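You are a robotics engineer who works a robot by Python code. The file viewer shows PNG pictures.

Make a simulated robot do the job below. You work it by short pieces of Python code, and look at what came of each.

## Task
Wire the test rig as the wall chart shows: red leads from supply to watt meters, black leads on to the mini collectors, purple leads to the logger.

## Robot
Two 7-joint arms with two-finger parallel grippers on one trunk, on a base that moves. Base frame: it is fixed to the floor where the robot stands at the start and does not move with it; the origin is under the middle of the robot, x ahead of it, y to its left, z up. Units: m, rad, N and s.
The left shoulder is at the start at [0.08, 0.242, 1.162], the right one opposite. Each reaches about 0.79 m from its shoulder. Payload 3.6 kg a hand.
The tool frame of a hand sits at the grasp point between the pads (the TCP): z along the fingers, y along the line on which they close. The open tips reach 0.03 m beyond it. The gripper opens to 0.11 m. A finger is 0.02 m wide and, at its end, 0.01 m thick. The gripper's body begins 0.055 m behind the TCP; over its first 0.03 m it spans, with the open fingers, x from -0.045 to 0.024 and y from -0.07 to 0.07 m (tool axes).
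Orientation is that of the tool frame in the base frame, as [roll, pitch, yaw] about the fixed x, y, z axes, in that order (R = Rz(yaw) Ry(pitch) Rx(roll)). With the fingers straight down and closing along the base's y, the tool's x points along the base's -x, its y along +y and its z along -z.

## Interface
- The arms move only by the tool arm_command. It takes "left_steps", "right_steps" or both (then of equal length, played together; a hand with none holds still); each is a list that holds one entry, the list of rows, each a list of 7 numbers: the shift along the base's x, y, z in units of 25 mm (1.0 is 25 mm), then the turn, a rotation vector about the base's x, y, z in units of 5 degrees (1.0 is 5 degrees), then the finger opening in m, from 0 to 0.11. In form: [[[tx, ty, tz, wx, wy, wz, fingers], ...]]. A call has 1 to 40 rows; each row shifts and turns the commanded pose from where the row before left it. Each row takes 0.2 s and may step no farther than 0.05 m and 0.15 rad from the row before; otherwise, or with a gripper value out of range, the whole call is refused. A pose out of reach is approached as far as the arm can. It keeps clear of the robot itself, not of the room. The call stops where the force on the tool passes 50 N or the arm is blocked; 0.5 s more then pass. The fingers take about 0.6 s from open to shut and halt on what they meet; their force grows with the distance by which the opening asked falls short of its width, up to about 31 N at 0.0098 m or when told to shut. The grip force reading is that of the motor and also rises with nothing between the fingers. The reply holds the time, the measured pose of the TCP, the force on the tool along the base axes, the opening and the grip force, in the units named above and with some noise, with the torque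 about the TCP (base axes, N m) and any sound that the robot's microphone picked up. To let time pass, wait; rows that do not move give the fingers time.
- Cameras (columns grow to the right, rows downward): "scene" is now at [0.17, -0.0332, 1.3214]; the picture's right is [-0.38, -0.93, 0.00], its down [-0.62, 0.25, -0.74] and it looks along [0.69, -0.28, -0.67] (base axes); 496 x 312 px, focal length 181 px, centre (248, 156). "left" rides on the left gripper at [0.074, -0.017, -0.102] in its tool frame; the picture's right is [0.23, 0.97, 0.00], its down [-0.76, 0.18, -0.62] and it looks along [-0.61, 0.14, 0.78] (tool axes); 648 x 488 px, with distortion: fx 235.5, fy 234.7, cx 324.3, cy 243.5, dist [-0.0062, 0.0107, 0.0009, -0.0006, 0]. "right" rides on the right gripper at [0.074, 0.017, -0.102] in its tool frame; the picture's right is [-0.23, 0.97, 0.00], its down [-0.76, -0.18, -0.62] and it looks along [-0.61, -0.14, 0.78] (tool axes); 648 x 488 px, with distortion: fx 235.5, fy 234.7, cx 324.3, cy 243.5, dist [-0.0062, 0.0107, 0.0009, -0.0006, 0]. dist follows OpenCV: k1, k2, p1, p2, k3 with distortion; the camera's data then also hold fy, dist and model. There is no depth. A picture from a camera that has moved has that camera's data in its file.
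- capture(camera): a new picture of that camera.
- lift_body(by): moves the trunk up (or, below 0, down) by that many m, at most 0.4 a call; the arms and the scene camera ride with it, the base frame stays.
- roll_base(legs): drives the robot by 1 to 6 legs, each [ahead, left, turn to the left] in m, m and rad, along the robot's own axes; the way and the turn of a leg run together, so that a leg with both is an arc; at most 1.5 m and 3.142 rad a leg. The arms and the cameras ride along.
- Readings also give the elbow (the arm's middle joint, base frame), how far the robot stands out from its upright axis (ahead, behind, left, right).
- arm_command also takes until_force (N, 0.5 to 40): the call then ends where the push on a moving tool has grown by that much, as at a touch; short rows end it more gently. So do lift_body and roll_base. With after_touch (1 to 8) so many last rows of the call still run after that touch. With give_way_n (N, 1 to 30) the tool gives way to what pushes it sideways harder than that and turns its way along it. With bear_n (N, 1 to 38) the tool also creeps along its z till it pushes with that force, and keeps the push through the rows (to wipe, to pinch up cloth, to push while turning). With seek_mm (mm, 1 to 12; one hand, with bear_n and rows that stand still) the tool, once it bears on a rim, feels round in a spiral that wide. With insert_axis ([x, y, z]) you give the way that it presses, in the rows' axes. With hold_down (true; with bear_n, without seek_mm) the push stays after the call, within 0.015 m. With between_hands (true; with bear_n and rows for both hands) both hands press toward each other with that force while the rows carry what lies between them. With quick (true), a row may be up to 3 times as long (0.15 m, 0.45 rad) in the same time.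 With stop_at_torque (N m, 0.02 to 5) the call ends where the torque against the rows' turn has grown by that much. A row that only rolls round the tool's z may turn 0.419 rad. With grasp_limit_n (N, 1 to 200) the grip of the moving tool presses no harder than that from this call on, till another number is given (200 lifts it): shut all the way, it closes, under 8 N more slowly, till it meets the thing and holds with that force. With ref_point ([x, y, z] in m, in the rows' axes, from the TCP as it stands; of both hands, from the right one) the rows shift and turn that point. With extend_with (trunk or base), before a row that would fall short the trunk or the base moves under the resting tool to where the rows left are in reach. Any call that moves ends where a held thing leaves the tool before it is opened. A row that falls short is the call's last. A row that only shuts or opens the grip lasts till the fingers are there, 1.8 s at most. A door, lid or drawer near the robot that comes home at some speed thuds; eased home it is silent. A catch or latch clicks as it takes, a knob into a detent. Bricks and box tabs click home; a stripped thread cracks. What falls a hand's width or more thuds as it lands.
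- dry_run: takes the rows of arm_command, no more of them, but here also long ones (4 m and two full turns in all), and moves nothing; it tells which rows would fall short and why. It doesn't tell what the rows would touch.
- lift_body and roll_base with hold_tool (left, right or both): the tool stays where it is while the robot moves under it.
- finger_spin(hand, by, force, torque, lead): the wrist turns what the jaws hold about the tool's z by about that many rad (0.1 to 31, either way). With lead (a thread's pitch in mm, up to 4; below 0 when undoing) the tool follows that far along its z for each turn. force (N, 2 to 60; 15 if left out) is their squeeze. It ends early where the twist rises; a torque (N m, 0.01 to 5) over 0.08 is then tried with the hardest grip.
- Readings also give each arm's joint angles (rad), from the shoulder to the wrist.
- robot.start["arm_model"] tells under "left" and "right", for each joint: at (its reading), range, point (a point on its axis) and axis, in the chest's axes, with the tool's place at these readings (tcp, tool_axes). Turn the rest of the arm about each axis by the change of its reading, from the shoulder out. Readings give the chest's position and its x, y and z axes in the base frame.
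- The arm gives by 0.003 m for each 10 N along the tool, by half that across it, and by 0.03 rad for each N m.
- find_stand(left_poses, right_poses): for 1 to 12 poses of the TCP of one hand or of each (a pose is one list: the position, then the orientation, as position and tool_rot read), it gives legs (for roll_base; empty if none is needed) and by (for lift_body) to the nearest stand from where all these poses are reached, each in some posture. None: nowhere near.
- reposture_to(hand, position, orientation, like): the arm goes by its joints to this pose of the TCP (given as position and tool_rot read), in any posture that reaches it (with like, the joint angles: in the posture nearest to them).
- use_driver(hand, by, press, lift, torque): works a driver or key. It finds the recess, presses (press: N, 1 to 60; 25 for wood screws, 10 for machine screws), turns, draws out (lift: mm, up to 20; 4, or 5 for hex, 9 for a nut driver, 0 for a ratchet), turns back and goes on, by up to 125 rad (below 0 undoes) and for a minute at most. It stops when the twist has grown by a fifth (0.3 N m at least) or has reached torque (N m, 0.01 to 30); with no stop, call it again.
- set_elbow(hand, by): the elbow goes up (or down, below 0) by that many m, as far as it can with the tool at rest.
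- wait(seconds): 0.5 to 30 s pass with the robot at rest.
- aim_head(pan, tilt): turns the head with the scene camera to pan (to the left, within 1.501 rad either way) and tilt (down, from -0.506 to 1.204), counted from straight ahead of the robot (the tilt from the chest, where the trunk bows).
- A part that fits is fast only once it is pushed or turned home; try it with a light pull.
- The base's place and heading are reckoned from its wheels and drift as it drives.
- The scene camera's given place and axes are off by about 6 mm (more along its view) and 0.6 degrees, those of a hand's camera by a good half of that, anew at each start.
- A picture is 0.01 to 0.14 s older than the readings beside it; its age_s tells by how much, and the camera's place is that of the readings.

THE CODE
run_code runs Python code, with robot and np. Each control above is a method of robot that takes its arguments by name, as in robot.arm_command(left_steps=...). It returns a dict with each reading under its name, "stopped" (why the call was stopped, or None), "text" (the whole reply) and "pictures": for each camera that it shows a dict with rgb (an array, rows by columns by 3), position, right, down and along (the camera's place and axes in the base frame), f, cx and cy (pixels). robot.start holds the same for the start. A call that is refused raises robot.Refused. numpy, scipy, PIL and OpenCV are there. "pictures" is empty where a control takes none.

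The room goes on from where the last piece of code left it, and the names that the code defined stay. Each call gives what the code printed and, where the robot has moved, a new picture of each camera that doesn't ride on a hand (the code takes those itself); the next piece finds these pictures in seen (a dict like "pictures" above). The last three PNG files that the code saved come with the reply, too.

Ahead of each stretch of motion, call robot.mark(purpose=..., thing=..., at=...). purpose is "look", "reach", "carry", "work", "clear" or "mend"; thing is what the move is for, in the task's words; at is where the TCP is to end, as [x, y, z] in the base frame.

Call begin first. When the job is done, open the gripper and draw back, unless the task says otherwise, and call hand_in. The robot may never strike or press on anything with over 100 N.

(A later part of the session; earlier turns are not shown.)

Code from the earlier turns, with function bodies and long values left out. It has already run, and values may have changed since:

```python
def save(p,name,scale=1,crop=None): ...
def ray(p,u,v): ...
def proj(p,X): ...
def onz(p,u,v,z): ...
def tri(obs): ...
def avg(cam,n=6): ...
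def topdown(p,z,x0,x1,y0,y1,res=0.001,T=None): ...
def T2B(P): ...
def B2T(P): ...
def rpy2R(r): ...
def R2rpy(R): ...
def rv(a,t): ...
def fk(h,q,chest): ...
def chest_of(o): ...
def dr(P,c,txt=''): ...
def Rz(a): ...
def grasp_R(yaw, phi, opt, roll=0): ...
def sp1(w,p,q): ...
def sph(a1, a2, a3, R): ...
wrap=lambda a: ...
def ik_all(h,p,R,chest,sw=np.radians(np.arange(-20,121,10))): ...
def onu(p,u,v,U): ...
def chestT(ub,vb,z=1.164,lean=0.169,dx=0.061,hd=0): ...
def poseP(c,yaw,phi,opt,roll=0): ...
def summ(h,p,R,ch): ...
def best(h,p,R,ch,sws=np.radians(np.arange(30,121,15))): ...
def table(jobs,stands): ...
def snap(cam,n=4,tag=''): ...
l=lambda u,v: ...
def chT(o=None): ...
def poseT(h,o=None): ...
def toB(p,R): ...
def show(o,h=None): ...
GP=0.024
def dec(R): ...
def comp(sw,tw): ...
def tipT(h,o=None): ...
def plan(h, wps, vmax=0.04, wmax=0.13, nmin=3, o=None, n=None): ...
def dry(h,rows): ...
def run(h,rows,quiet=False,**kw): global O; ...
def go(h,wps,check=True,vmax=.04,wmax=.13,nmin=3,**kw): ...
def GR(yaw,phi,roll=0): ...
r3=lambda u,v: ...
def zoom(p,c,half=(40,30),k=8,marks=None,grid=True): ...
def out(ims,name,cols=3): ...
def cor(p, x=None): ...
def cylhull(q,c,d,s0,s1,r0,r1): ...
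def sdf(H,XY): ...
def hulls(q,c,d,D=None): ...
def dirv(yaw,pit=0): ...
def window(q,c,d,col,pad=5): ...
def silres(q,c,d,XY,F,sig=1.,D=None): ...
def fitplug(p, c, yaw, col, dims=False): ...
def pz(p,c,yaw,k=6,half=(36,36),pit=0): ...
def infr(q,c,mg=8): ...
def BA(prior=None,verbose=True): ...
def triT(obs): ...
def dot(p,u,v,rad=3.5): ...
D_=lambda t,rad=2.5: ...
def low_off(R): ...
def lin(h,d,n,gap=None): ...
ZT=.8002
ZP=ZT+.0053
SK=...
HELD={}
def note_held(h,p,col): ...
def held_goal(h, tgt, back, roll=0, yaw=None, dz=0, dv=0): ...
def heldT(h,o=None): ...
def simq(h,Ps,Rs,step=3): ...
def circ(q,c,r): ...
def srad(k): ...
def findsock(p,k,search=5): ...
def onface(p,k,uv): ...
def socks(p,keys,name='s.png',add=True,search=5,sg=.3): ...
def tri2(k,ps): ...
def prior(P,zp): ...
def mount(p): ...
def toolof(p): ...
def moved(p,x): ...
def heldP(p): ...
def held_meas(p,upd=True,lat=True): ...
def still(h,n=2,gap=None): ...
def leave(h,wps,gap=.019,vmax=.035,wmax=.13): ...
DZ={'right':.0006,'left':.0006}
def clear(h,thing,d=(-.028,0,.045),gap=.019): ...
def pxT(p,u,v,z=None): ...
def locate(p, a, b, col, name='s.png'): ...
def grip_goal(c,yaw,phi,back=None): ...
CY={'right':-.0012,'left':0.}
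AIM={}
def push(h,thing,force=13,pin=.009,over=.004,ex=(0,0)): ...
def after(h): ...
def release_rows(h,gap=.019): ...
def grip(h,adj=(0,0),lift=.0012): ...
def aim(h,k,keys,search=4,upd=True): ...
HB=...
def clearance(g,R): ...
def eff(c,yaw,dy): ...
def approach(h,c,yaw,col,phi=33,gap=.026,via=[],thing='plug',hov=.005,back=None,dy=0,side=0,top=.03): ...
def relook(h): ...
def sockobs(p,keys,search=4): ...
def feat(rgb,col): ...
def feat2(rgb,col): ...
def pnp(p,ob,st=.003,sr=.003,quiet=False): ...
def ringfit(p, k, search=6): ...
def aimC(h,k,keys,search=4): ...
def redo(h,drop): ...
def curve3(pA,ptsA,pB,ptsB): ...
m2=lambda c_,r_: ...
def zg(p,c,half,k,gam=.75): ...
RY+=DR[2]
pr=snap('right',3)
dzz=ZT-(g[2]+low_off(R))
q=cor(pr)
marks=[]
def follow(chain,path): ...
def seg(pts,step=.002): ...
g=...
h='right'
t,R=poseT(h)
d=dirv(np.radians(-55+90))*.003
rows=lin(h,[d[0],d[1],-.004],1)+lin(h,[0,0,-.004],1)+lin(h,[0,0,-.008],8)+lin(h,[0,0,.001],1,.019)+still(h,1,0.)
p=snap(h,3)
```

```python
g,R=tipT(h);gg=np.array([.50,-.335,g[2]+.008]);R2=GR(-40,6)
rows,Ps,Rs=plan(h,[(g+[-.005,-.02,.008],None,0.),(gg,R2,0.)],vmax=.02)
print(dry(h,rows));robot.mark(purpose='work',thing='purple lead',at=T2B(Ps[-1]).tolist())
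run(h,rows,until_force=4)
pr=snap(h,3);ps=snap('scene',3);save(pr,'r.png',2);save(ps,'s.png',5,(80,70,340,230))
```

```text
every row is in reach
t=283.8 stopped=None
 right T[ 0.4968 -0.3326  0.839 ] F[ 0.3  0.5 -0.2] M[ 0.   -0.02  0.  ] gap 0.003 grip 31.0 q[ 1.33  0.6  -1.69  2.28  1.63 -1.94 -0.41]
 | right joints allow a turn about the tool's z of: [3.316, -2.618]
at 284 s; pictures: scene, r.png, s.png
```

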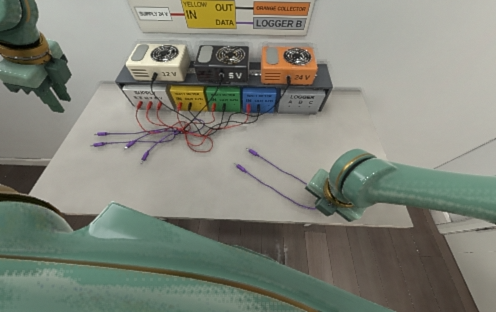

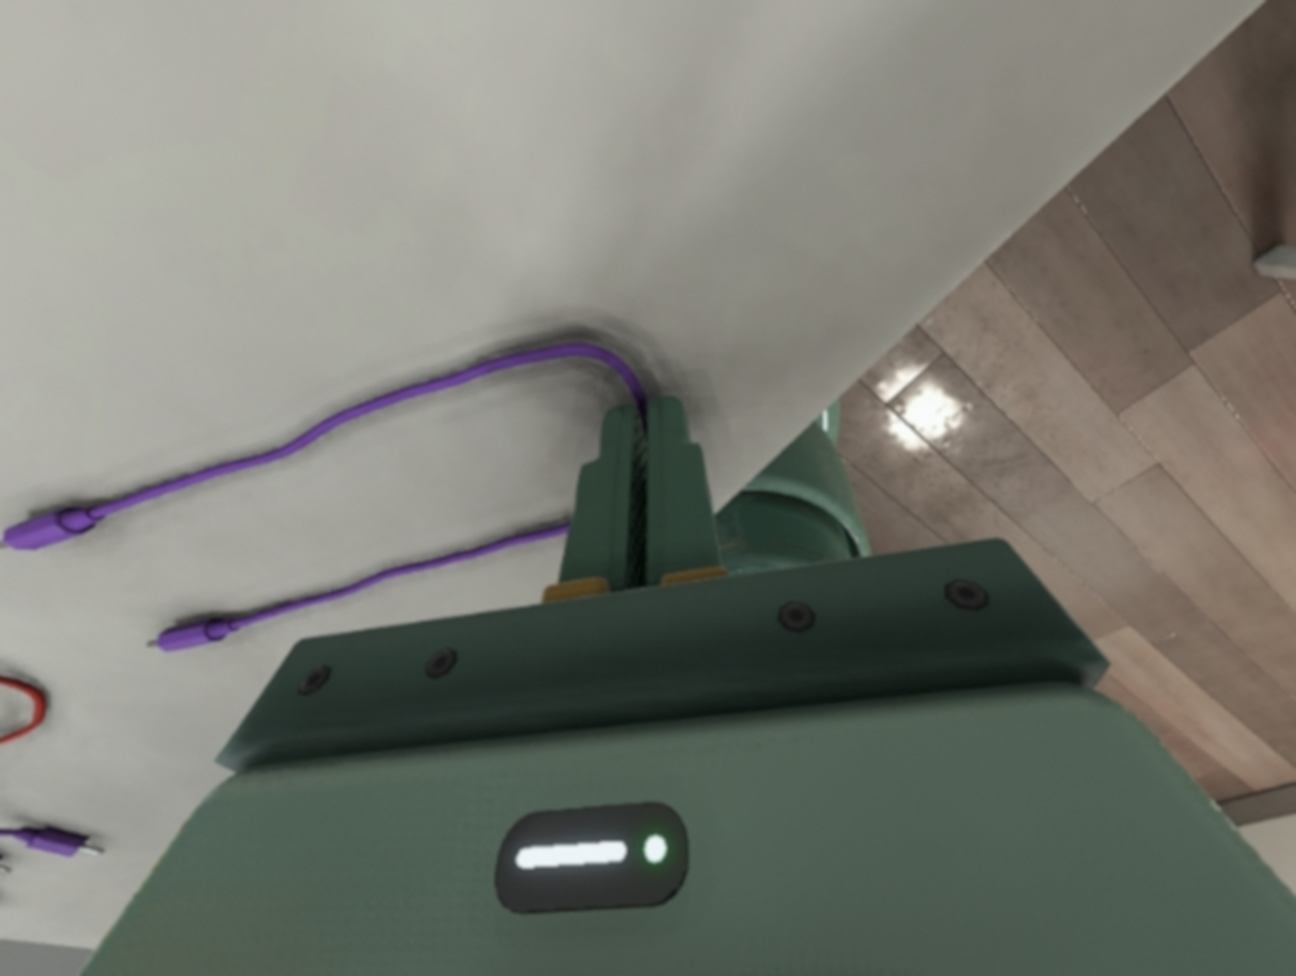

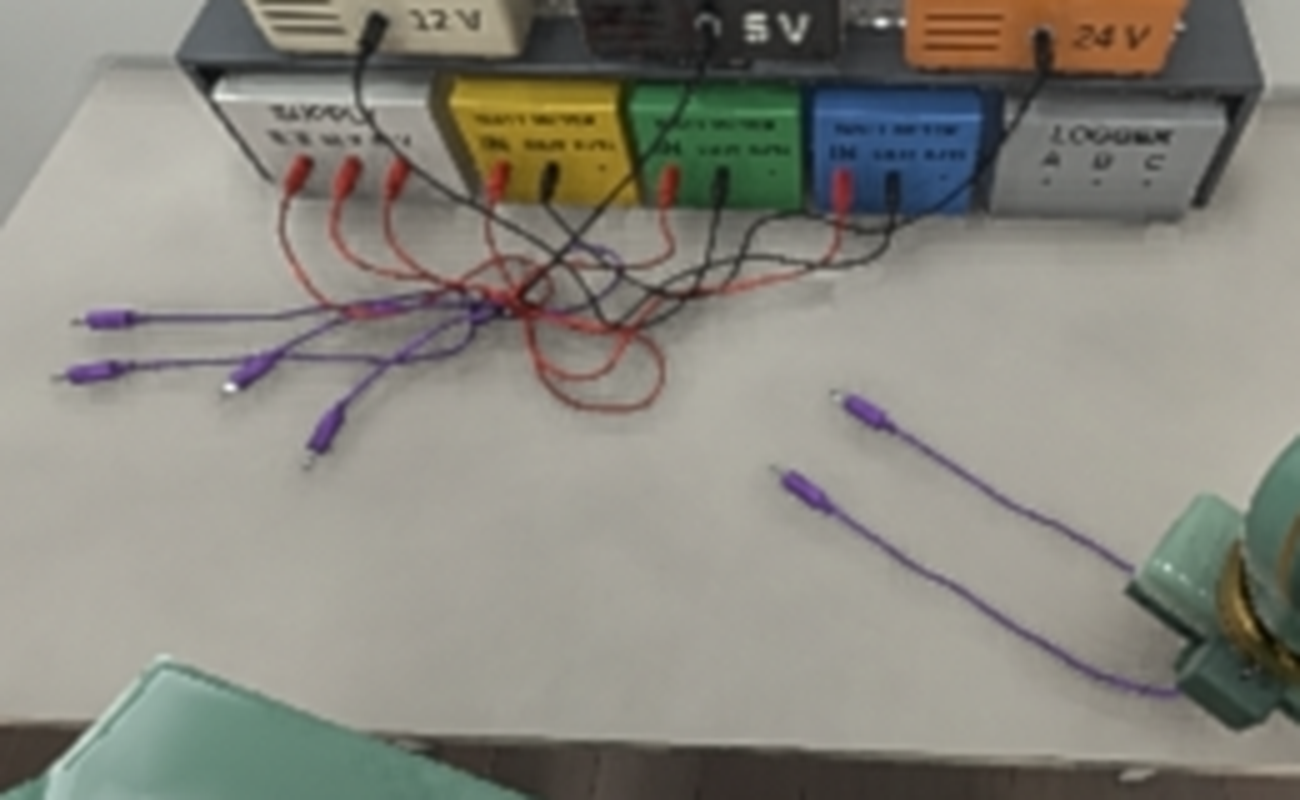

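```python
cA,yA=locate(pr,(4,270),(44,259),'P') if False else (None,None)
for nm,a,b in[('a',(849/5+80,401/5+70),(888/5+80,423/5+70)),('b',(786/5+80,476/5+70),(828/5+80,505/5+70))]:
    A,B=pxT(ps,a[0]-.4,a[1]-.4),pxT(ps,b[0]-.4,b[1]-.4);print(nm,A,np.degrees(np.arctan2(*(A-B)[1::-1])))
print(pxT(pr,4,270),pxT(pr,44,259),pxT(pr,80,321),pxT(pr,113,314))
cB,yB=locate(pr,(80,321),(113,314),'P')
A,B=pxT(pr,4,270),pxT(pr,44,259);cA,yA=A,np.arctan2(*(A-B)[1::-1]);print(cA,np.degrees(yA))
print(SK['LC'],SK['BD'],RY)
```

```text
a [ 0.6615 -0.1423  0.8055] 58.6099278603058
b [ 0.6075 -0.1063  0.8055] 55.0723369961101
[ 0.6669 -0.1369  0.8055] [ 0.6445 -0.1681  0.8055] [ 0.6108 -0.1029  0.8055] [ 0.5889 -0.1324  0.8055]
plug [ 0.6073 -0.1071  0.8055] yaw 55.4 err 0.144
[ 0.6669 -0.1369  0.8055] 54.30417804099982
[ 0.8237 -0.3395  0.8374] [ 0.8236 -0.2007  0.8374] 0.00034344373491650756
at 284 s; pictures: s.png
```

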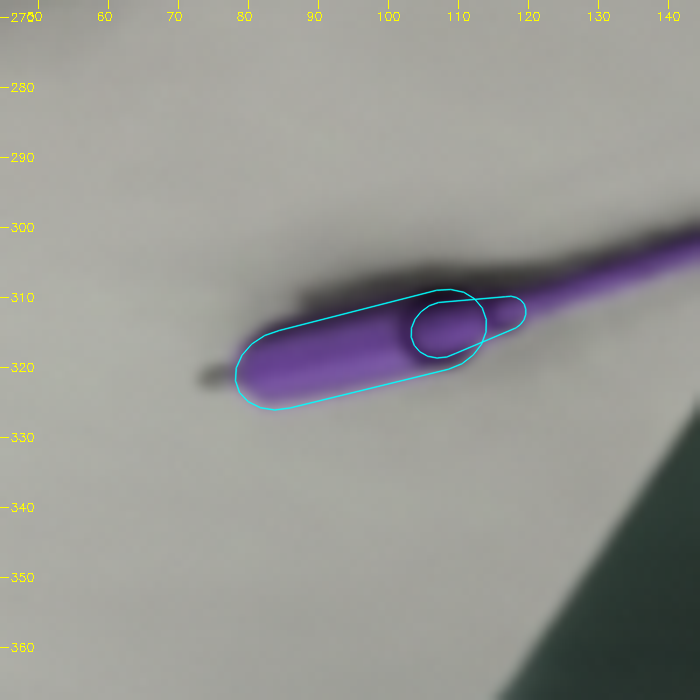

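```python
cA=np.array([.6635,-.141,ZP]);yA=np.radians(55.5)
clear(h,'purple lead',d=(.008,.012,.03),gap=.02)
p=approach(h,cA,yA,'P',phi=33,gap=.026,via=[(np.array([.59,-.25,.875]),GR(8,22),.026)],thing='purple lead',hov=.013)
```

```text
t=285.5 stopped=None
 right T[ 0.5072 -0.3198  0.8703] F[ 0.5 -0.7  0. ] M[ 0.01 -0.02  0.03] gap 0.02 grip 0.1 q[ 1.43  0.55 -1.67  2.28  1.76 -1.97 -0.35]
 | right joints allow a turn about the tool's z of: [3.316, -2.967]
t=289.1 stopped=None
 right T[ 0.6484 -0.1644  0.8452] F[-0.1  0.5 -0.1] M[-0.02 -0.03  0.04] gap 0.0259 grip 0.0 q[ 1.15  0.25 -1.42  1.76  1.27 -1.3  -2.59]
 | right joints allow a turn about the tool's z of: [5.411, -0.524]
plug [ 0.6605 -0.1416  0.8055] yaw 56.4 err 0.084 to go mm: along -0.8 left 1.1 down 12.1 dyaw 1.1
at 289 s; pictures: scene, r.png
```

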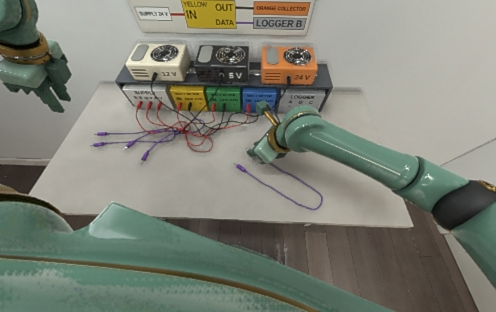

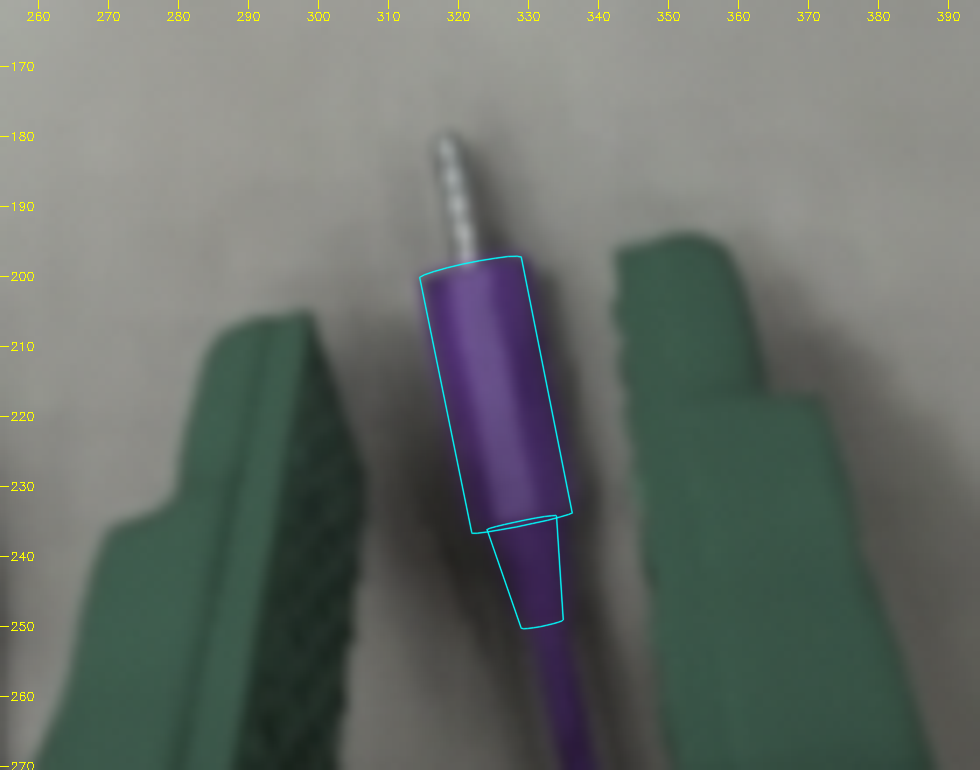

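```python
p=grip(h,adj=(.0006,0));print(HELD[h]['c'],HELD[h]['d'])
```

```text
t=292.4 stopped=None
 right T[ 0.646  -0.1655  0.8327] F[-0.5  0.3 -0.1] M[-0.02  0.01  0.  ] gap 0.0102 grip 31.1 q[ 1.13  0.25 -1.43  1.75  1.24 -1.27 -2.6 ]
 | right joints allow a turn about the tool's z of: [5.061, -1.92] | a touch in row 11; it went on from row 13
tips over table (camera) 0.0014
in hand: along,lateral change mm [ 1.7  -0.62] c [ 0.0106 -0.001   0.0375] px [320.4 193.4]
[ 0.0106 -0.001   0.0375] [0.8426 0.0042 0.5386]
at 292 s; pictures: scene, l.png
```

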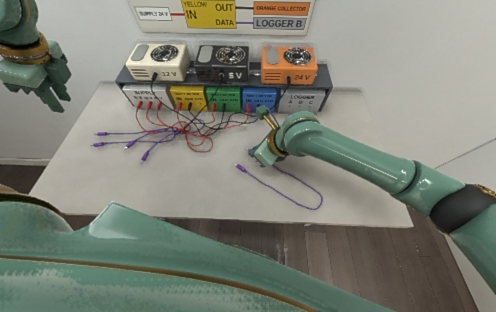

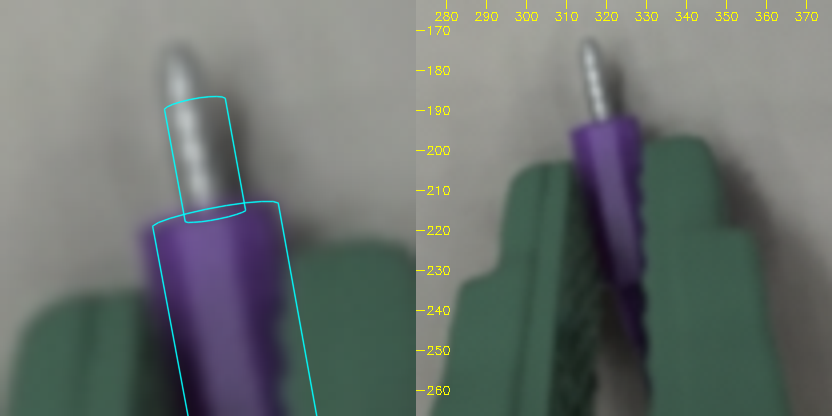

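```python
k='LC';g1,R1_=held_goal(h,SK[k],.042,roll=0,dz=DZ[h]+.0015);print(g1,clearance(*held_goal(h,SK[k],0)))
g,R=tipT(h)
wps=[(g+[0.004,-.006,.025],None,0.),(g1+[-.03,.03,.012],GR(8,33),0.),(g1,R1_,0.)]
rows,Ps,Rs=plan(h,wps,vmax=.03);t_=dry(h,rows);print(t_)
if t_.startswith('every'):
    robot.mark(purpose='carry',thing='purple lead to Logger C',at=T2B(Ps[-1]).tolist());run(h,rows)
    p=aim(h,k,['LA','LB','LC','BD'])
```

```text
[ 0.7655 -0.3405  0.8451] [0.0472, 0.0576, 0.0295, 0.0854]
every row is in reach
t=295.2 stopped=None
 right T[ 0.7534 -0.3415  0.8627] F[ 0.5  0.8 -0.4] M[ 0.03  0.   -0.03] gap 0.0102 grip 30.6 q[ 1.21  0.38 -1.31  1.61  1.08 -1.51 -1.79]
 | right joints allow a turn about the tool's z of: [4.189, -1.396]
in hand: along,lateral change mm [-0.18 -0.62] c [ 0.0105 -0.001   0.0374] px [320.4 193.7]
Traceback (most recent call last):
  File "code108", line 7, in <module>
    p=aim(h,k,['LA','LB','LC','BD'])
  File "code42", line 15, in aim
    p=snap(h,4);im0=held_meas(p,upd,lat=False);ob,ims=sockobs(p,keys,search);pp=pnp(p,ob);c,d=heldP(pp)
                                                      ~~~~~~~^^^^^^^^^^^^^^^
  File "code55", line 4, in sockobs
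    ob,ims=_sockobs(p,' '.join(k for k in keys.split() if k[0]!='*'),search)
                                          ^^^^^^^^^^
AttributeError: 'list' object has no attribute 'split'
at 295 s; pictures: scene
```

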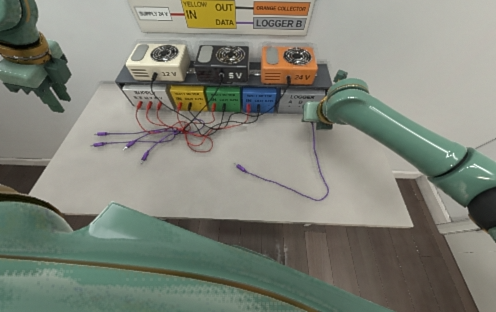

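```python
p=aim(h,k,'LA LB LC BD');save(p,'l.png',2)
```

```text
in hand: along,lateral change mm [-0.   -0.63] c [ 0.0105 -0.001   0.0374] px [320.4 193.7]
pnp shift mm [ 0.8 -1.6 -0.7] rot [ 0.0009 -0.0002  0.0022] res {'LA': [0.4, 0.2], 'LB': [0.1, -0.0], 'LC': [-0.3, -0.1], 'BD': [-0.2, 0.0]}
['LA', 'LB', 'LC', 'BD'] plug - socket mm [-41.3  -0.8  -1.2] dir [ 1.     -0.0063  0.0022] (raw [-42.1   0.6  -0.6] )
at 295 s; pictures: r.png, l.png
```

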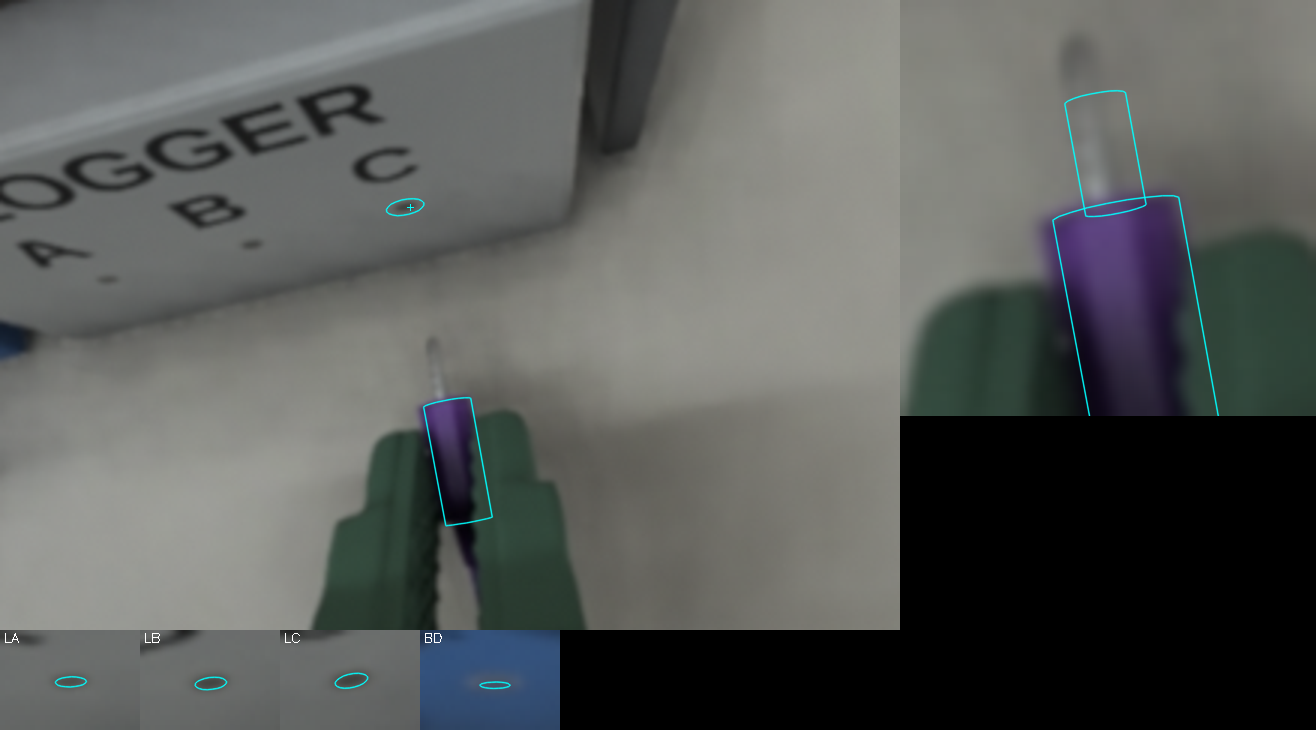

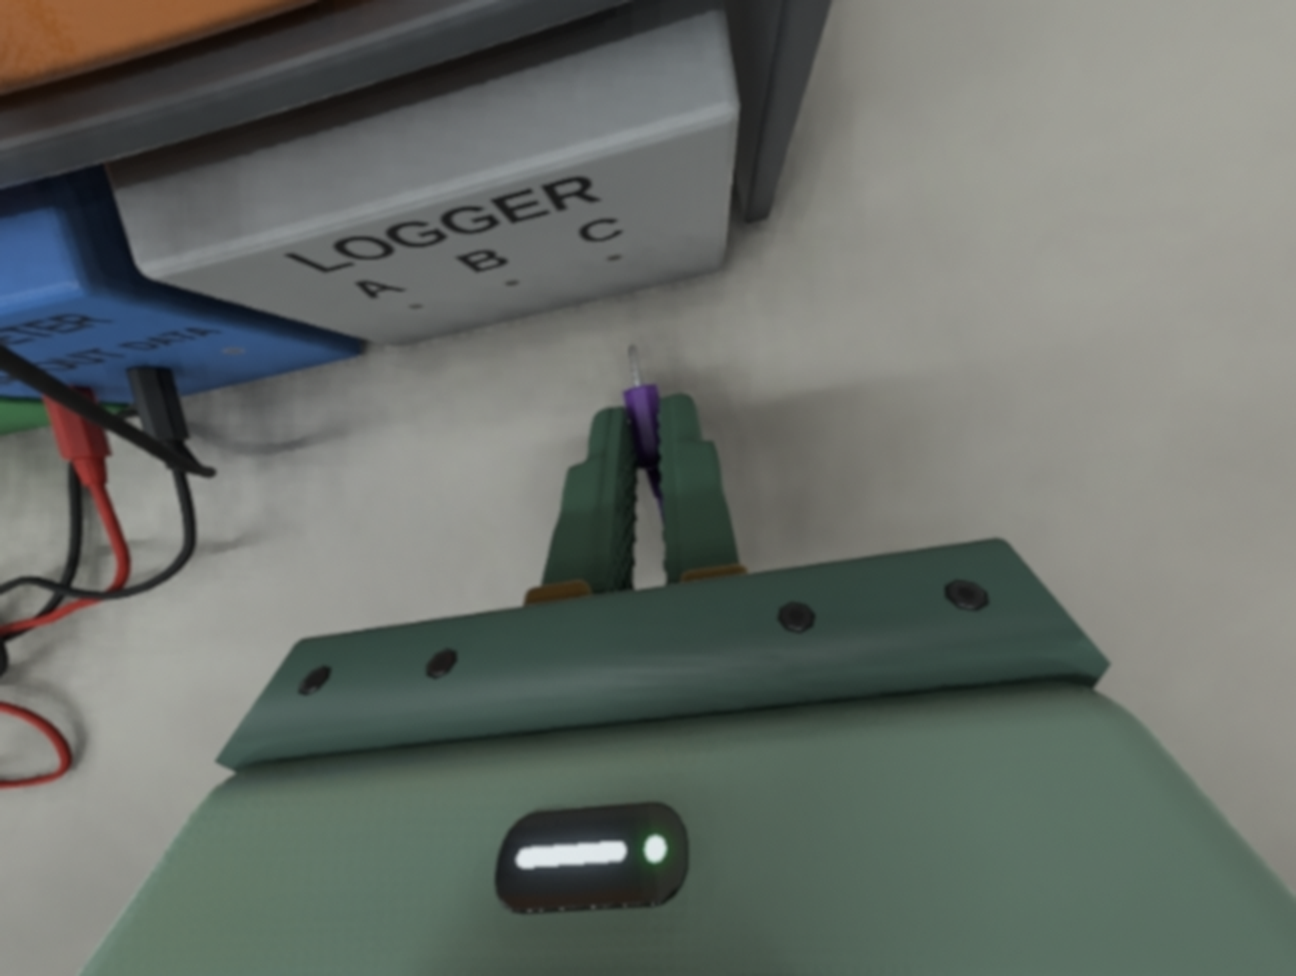

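```python
r_=push(h,'purple lead to Logger C',force=14,pin=.014,over=.006,ex=(-.0006,0))
```

```text
t=300.1 stopped=stopped in row 21 (right hand): the force on the tool changed by as much as was asked; the commanded pose now lies on the row's line, as far along as the tool got
 right T[ 0.794  -0.3397  0.8647] F[-6.8 -1.1 -1. ] M[ 0.01  0.12 -0.01] gap 0.0101 grip 30.9 q[ 1.26  0.28 -1.3   1.39  1.11 -1.43 -1.92]
 | right joints allow a turn about the tool's z of: [4.538, -1.222] | heard: snap | stopped in row 21 (right hand): the force on the tool changed by as much as was asked; the commanded pose now lies on the row's line, as far along as the tool got
in hand: along,lateral change mm [ 0.15 -0.65] c [ 0.0106 -0.0016  0.0375] px [319.4 193.7]
plug - socket now mm [ 0.2 -0.6  0.2] dir [ 0.9999 -0.0074 -0.0104]
at 300 s; pictures: scene, l.png
```

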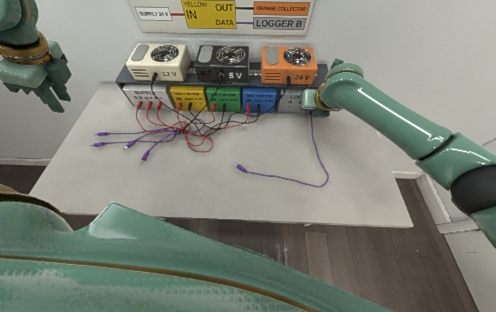

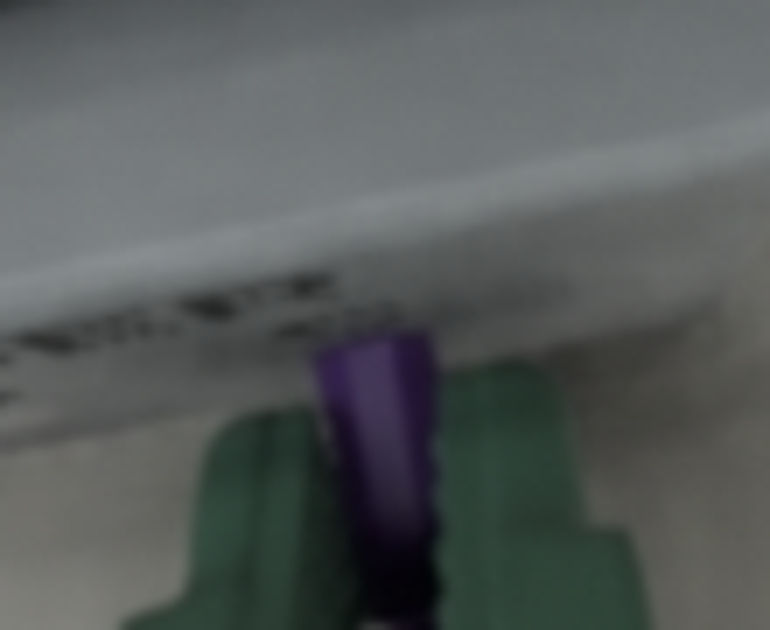

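```python
ps=snap('scene',4);c_,y_=locate(ps,(237.5,165.3),(246,170),'P')
cB=c_+[.0,-.001,0];yB=y_;print(cB,np.degrees(yB))
g2,R2=grip_goal(cB,yB,33)
rows,Ps,Rs=plan(h,[(np.array([.70,-.27,.90]),GR(20,33),.026),(g2+[0,0,.03],R2,.026),(g2,R2,.026)]);print(dry(h,rows))
```

```text
plug [ 0.6059 -0.1068  0.8055] yaw 58.6 err 0.086
[ 0.6059 -0.1078  0.8055] 58.59581383911629
every row is in reach
at 300 s; pictures: scene, s.png
```

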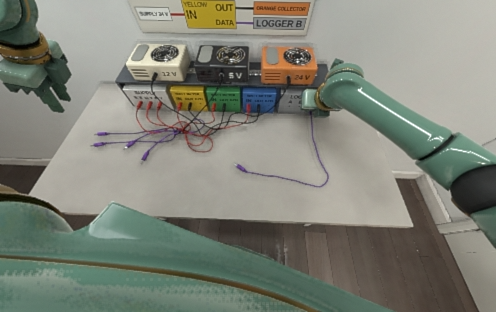

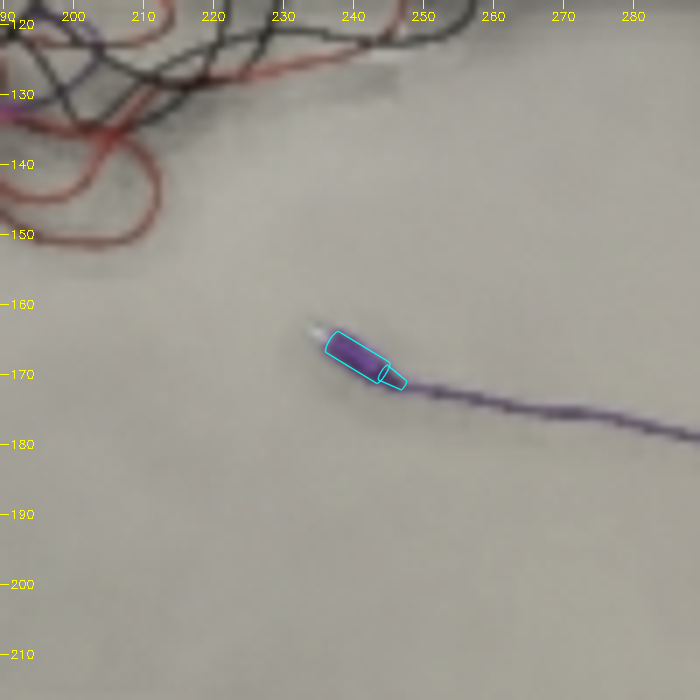

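```python
clear(h,'purple lead in Logger C',d=(-.028,0,.045),gap=.018)
p=approach(h,cB,np.radians(57.5),'P',phi=33,gap=.026,via=[(np.array([.67,-.255,.885]),GR(24,33),.026)],thing='purple lead',hov=.013)
```

```text
t=302.4 stopped=None
 right T[ 0.7669 -0.3409  0.9105] F[-0.5  0.3  0.1] M[ 0.02 -0.01 -0.02] gap 0.0174 grip 0.0 q[ 1.3   0.36 -1.27  1.6   1.2  -1.59 -1.79]
 | right joints allow a turn about the tool's z of: [5.061, -1.222]
t=305.4 stopped=None
 right T[ 0.5911 -0.1316  0.8434] F[-0.1 -0.1 -0.3] M[-0.02  0.    0.02] gap 0.0258 grip 0.0 q[ 1.12  0.22 -1.5   1.92  1.16 -1.36 -2.39]
 | right joints allow a turn about the tool's z of: [4.014, -2.443]
plug [ 0.6044 -0.1065  0.8055] yaw 56.5 err 0.105 to go mm: along 0.3 left -0.0 down 12.7 dyaw -0.9
at 305 s; pictures: scene, r.png
```

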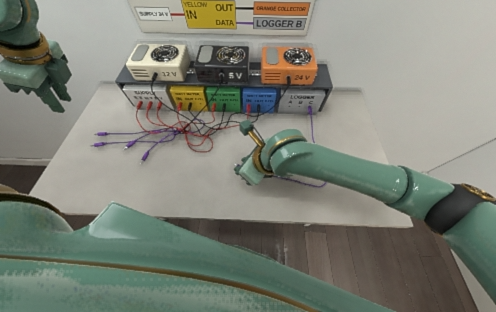

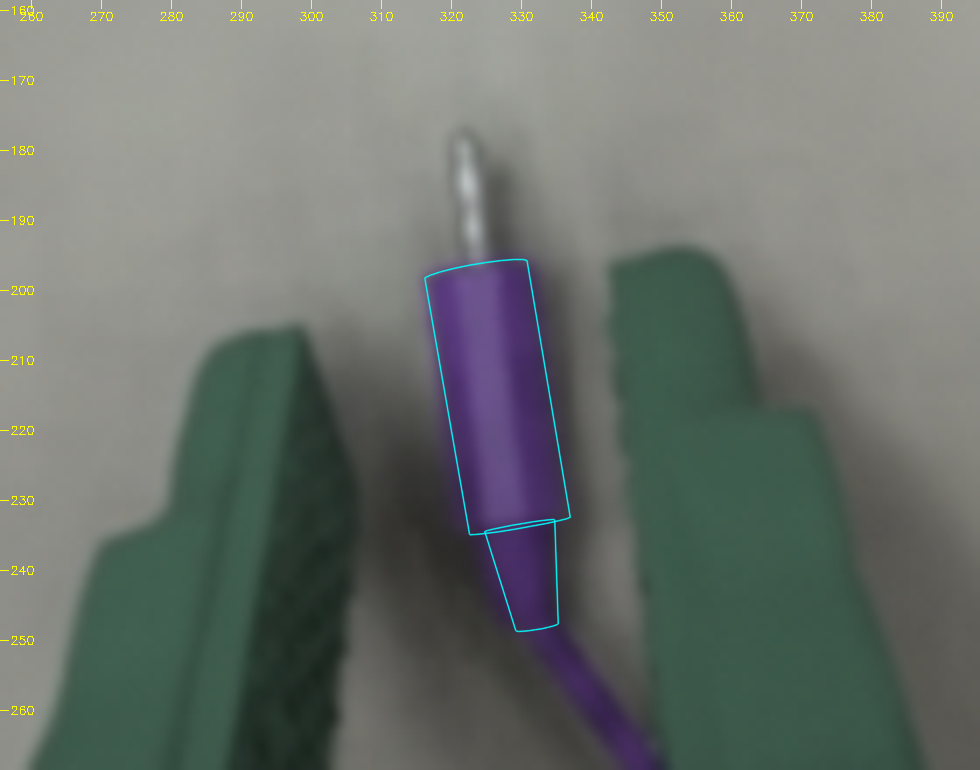

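```python
pLC=AIM[h]['pic'];p=grip(h,adj=(.0006,0));ps=snap('scene',4)
out([zoom(pLC,(70,220),(70,80),4),zoom(ps,(268,100),(35,40),8)],'s.png');save(p,'r.png',2)
```

```text
t=308.8 stopped=None
 right T[ 0.5917 -0.1313  0.8323] F[-0.6 -0.2 -0.5] M[-0.04 -0.01  0.  ] gap 0.01 grip 30.7 q[ 1.1   0.22 -1.51  1.89  1.13 -1.33 -2.42]
 | right joints allow a turn about the tool's z of: [3.84, -2.269] | a touch in row 11; it went on from row 13
tips over table (camera) 0.0009
in hand: along,lateral change mm [1.26 0.  ] c [ 0.0102 -0.001   0.0373] px [320.5 194.1]
at 309 s; pictures: scene, l.png, s.png, r.png
```

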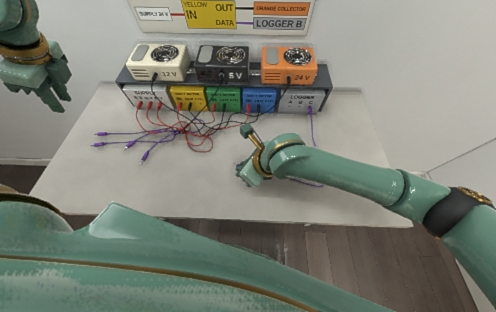

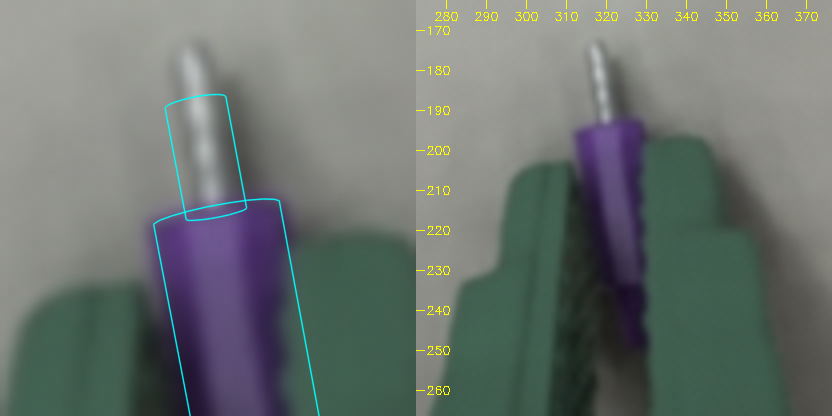

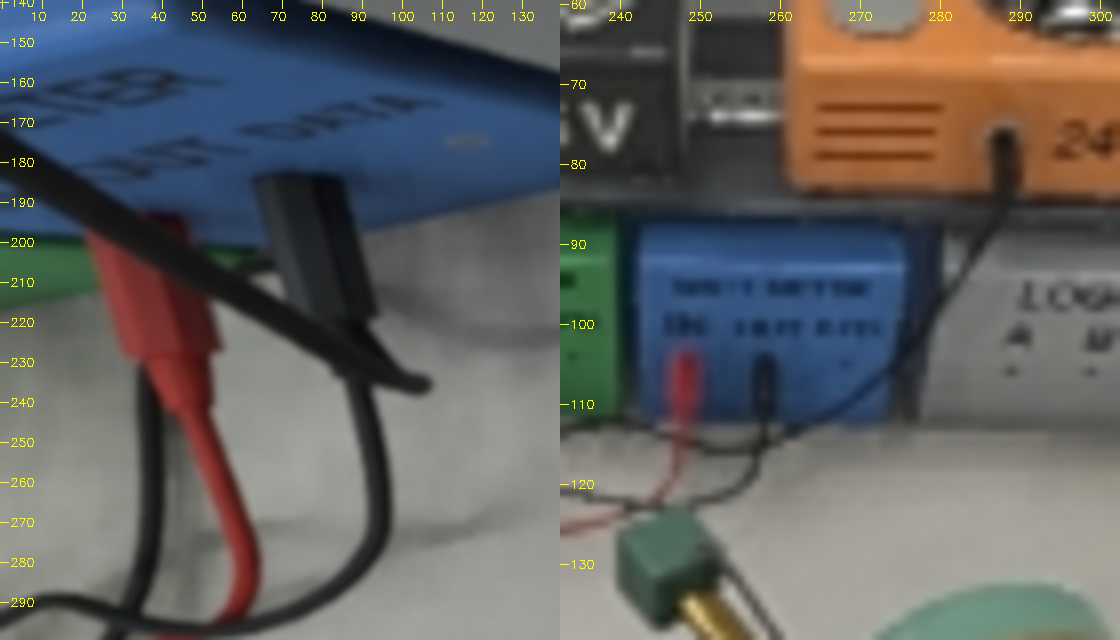

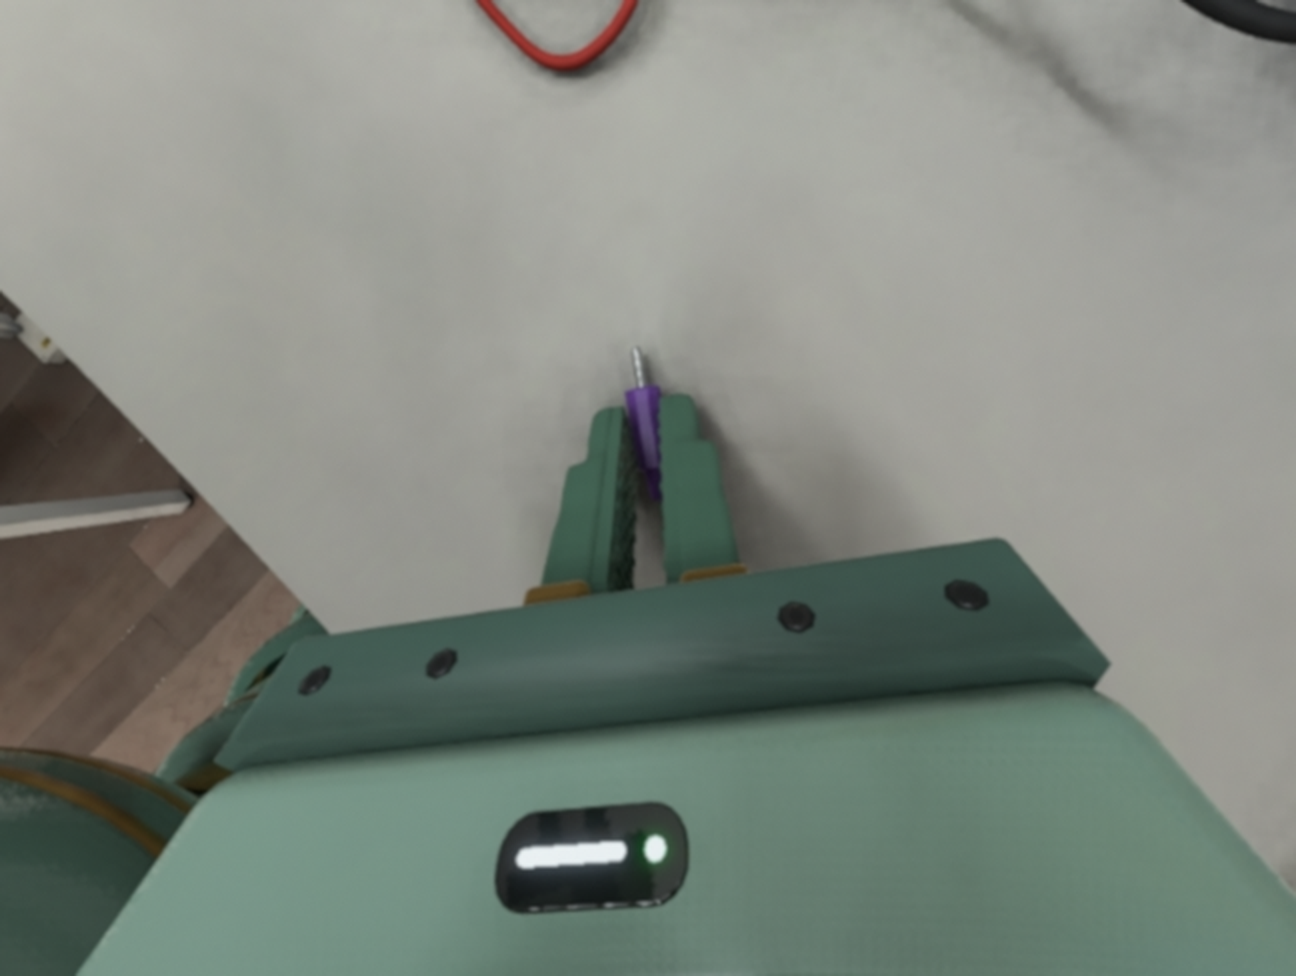

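```python
poly=seg([(-60,140),(0,177),(40,201),(80,227),(98,235),(105,235.5),(100,232),(85,218),(68,205),(55,208)],.5)
qs,ql=cor(ps),cor(pLC)
for u_,v_ in[(288,82),(284,90),(280,98),(276,104),(273,106.7),(270,109),(264,113),(258,115.5),(250,115.7)]:
    zs=np.arange(.802,.95,.0005);P=np.array([onz(qs,u_,v_,z) for z in zs]);uv=proj(ql,P)
    D=np.linalg.norm(uv[:,None]-poly[None],axis=2).min(1)
    idx=[i for i in range(1,len(D)-1) if D[i]<=D[i-1] and D[i]<=D[i+1] and D[i]<6]
    print((u_,v_),[(P[i].round(3).tolist(),round(D[i],1),uv[i].round().tolist()) for i in idx])
print(SK['BD'],SK['BO'],SK['Co'])
```

```text
(288, 82) []
(284, 90) [([0.802, -0.239, 0.92], np.float64(0.2), [-16.0, 167.0])]
(280, 98) [([0.791, -0.23, 0.9], np.float64(0.5), [53.0, 209.0])]
(276, 104) [([0.786, -0.22, 0.88], np.float64(0.7), [90.0, 223.0]), ([0.783, -0.22, 0.883], np.float64(0.6), [84.0, 229.0])]
(273, 106.7) [([0.784, -0.212, 0.87], np.float64(0.3), [97.0, 229.0]), ([0.782, -0.212, 0.872], np.float64(0.2), [94.0, 233.0])]
(270, 109) [([0.782, -0.203, 0.861], np.float64(0.3), [102.0, 233.0]), ([0.781, -0.203, 0.862], np.float64(0.2), [100.0, 235.0])]
(264, 113) [([0.781, -0.186, 0.843], np.float64(3.4), [108.0, 238.0])]
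(258, 115.5) [([0.784, -0.167, 0.828], np.float64(2.3), [106.0, 237.0])]
(250, 115.7) [([0.796, -0.14, 0.812], np.float64(0.1), [95.0, 227.0]), ([0.793, -0.14, 0.816], np.float64(0.3), [91.0, 231.0])]
[ 0.8236 -0.2007  0.8374] [ 0.8236 -0.1667  0.8374] [ 0.8431 -0.2504  0.9357]
at 309 s; pictures: none, as the robot has not moved
```

```python
k='BD';g1,R1_=held_goal(h,SK[k],.044,roll=0,dz=DZ[h]+.0012);gF,RF=held_goal(h,SK[k],0);print(g1,clearance(gF,RF))
def hand_dist(g,R,pts):
    P=g+(HB-[0,0,GP])@R.T;return np.linalg.norm(P[:,None]-np.array(pts)[None],axis=2).min()
print(HB.shape,hand_dist(gF,RF,seg([SK['Co'],SK['Co']-[.04,0,0]])))
g,R=tipT(h)
wps=[(g+[0.006,-.004,.022],None,0.),(g1+[-.05,.004,.001],GR(5,33),0.),(g1,R1_,0.)]
rows,Ps,Rs=plan(h,wps,vmax=.03);t_=dry(h,rows);print(t_)
if t_.startswith('every'):
    robot.mark(purpose='carry',thing='purple lead to blue watt meter DATA',at=T2B(Ps[-1]).tolist());run(h,rows)
    p=aim(h,k,'LA LB BD GD');save(p,'l.png',2)
```

```text
[ 0.7639 -0.2017  0.8448] [0.0471, 0.0576, 0.0298, 0.0849]
(156, 3) 0.024068150290572292
every row is in reach
t=311.6 stopped=None
 right T[ 0.7514 -0.2017  0.8642] F[-0.2  1.   0.1] M[0.02 0.   0.01] gap 0.01 grip 30.4 q[ 1.2   0.02 -1.37  1.45  1.01 -1.65 -1.58]
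 | right joints allow a turn about the tool's z of: [2.793, -1.571]
in hand: along,lateral change mm [-0.1  -0.22] c [ 0.0101 -0.001   0.0372] px [320.5 194.3]
pnp shift mm [ 1.7  0.1 -1.2] rot [-0.0041 -0.0003  0.0036] res {'LA': [0.4, -0.0], 'LB': [-0.1, -0.1], 'BD': [-0.3, 0.1], 'GD': [0.1, -0.0]}
['LA', 'LB', 'BD', 'GD'] plug - socket mm [-42.8   1.1  -0.1] dir [1.     0.0065 0.0065] (raw [-44.4   1.6   1.2] )
at 312 s; pictures: scene, r.png, l.png
```

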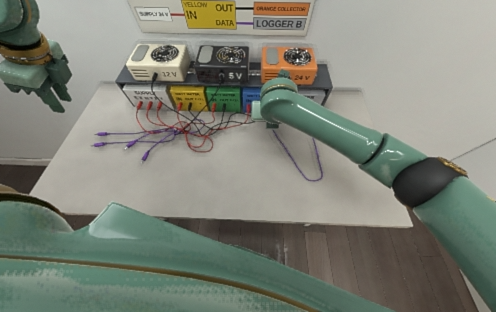

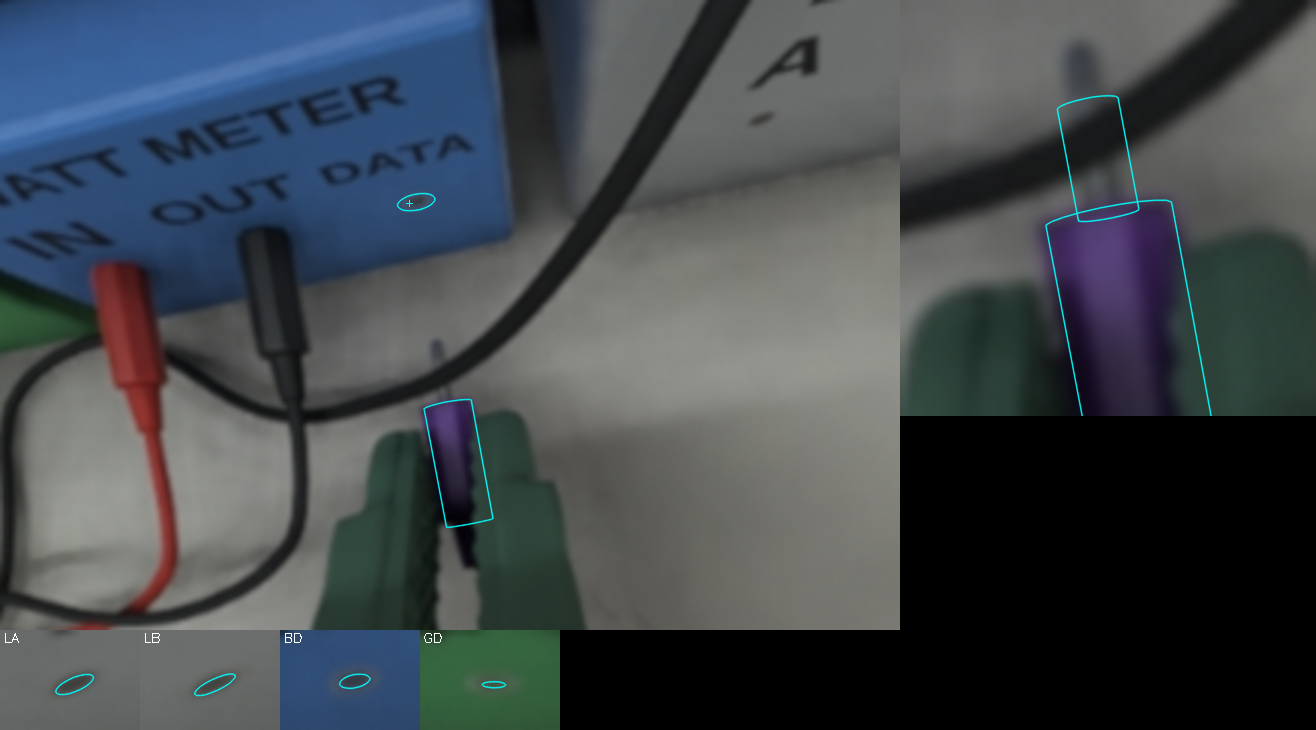

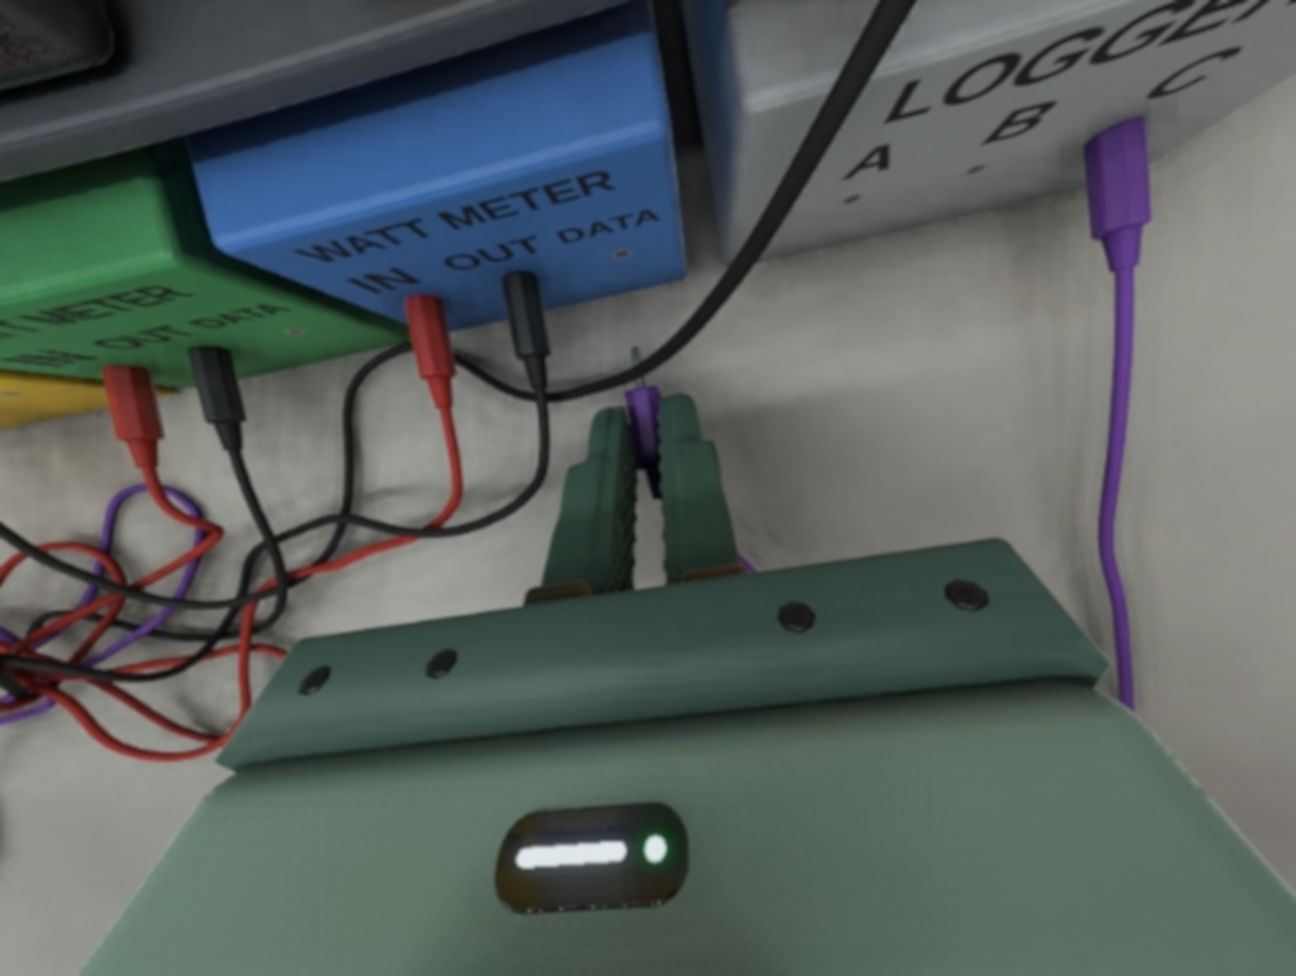

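```python
r_=push(h,'purple lead to blue watt meter DATA',force=14,pin=.014,over=.006,ex=(-.0002,0))
```

```text
t=316.7 stopped=stopped in row 21 (right hand): the force on the tool changed by as much as was asked; the commanded pose now lies on the row's line, as far along as the tool got
 right T[ 0.7932 -0.2029  0.8658] F[-6.  -0.5  1.2] M[ 0.01  0.1  -0.01] gap 0.01 grip 30.9 q[ 1.25 -0.06 -1.35  1.2   1.01 -1.51 -1.74]
 | right joints allow a turn about the tool's z of: [3.142, -1.396] | heard: snap | stopped in row 21 (right hand): the force on the tool changed by as much as was asked; the commanded pose now lies on the row's line, as far along as the tool got
in hand: along,lateral change mm [-2.2  -0.13] c [ 0.0083 -0.0011  0.036 ] px [320.9 197.7]
plug - socket now mm [-0.3  0.1  0.7] dir [ 1.      0.0077 -0.0025]
at 317 s; pictures: scene, l.png
```

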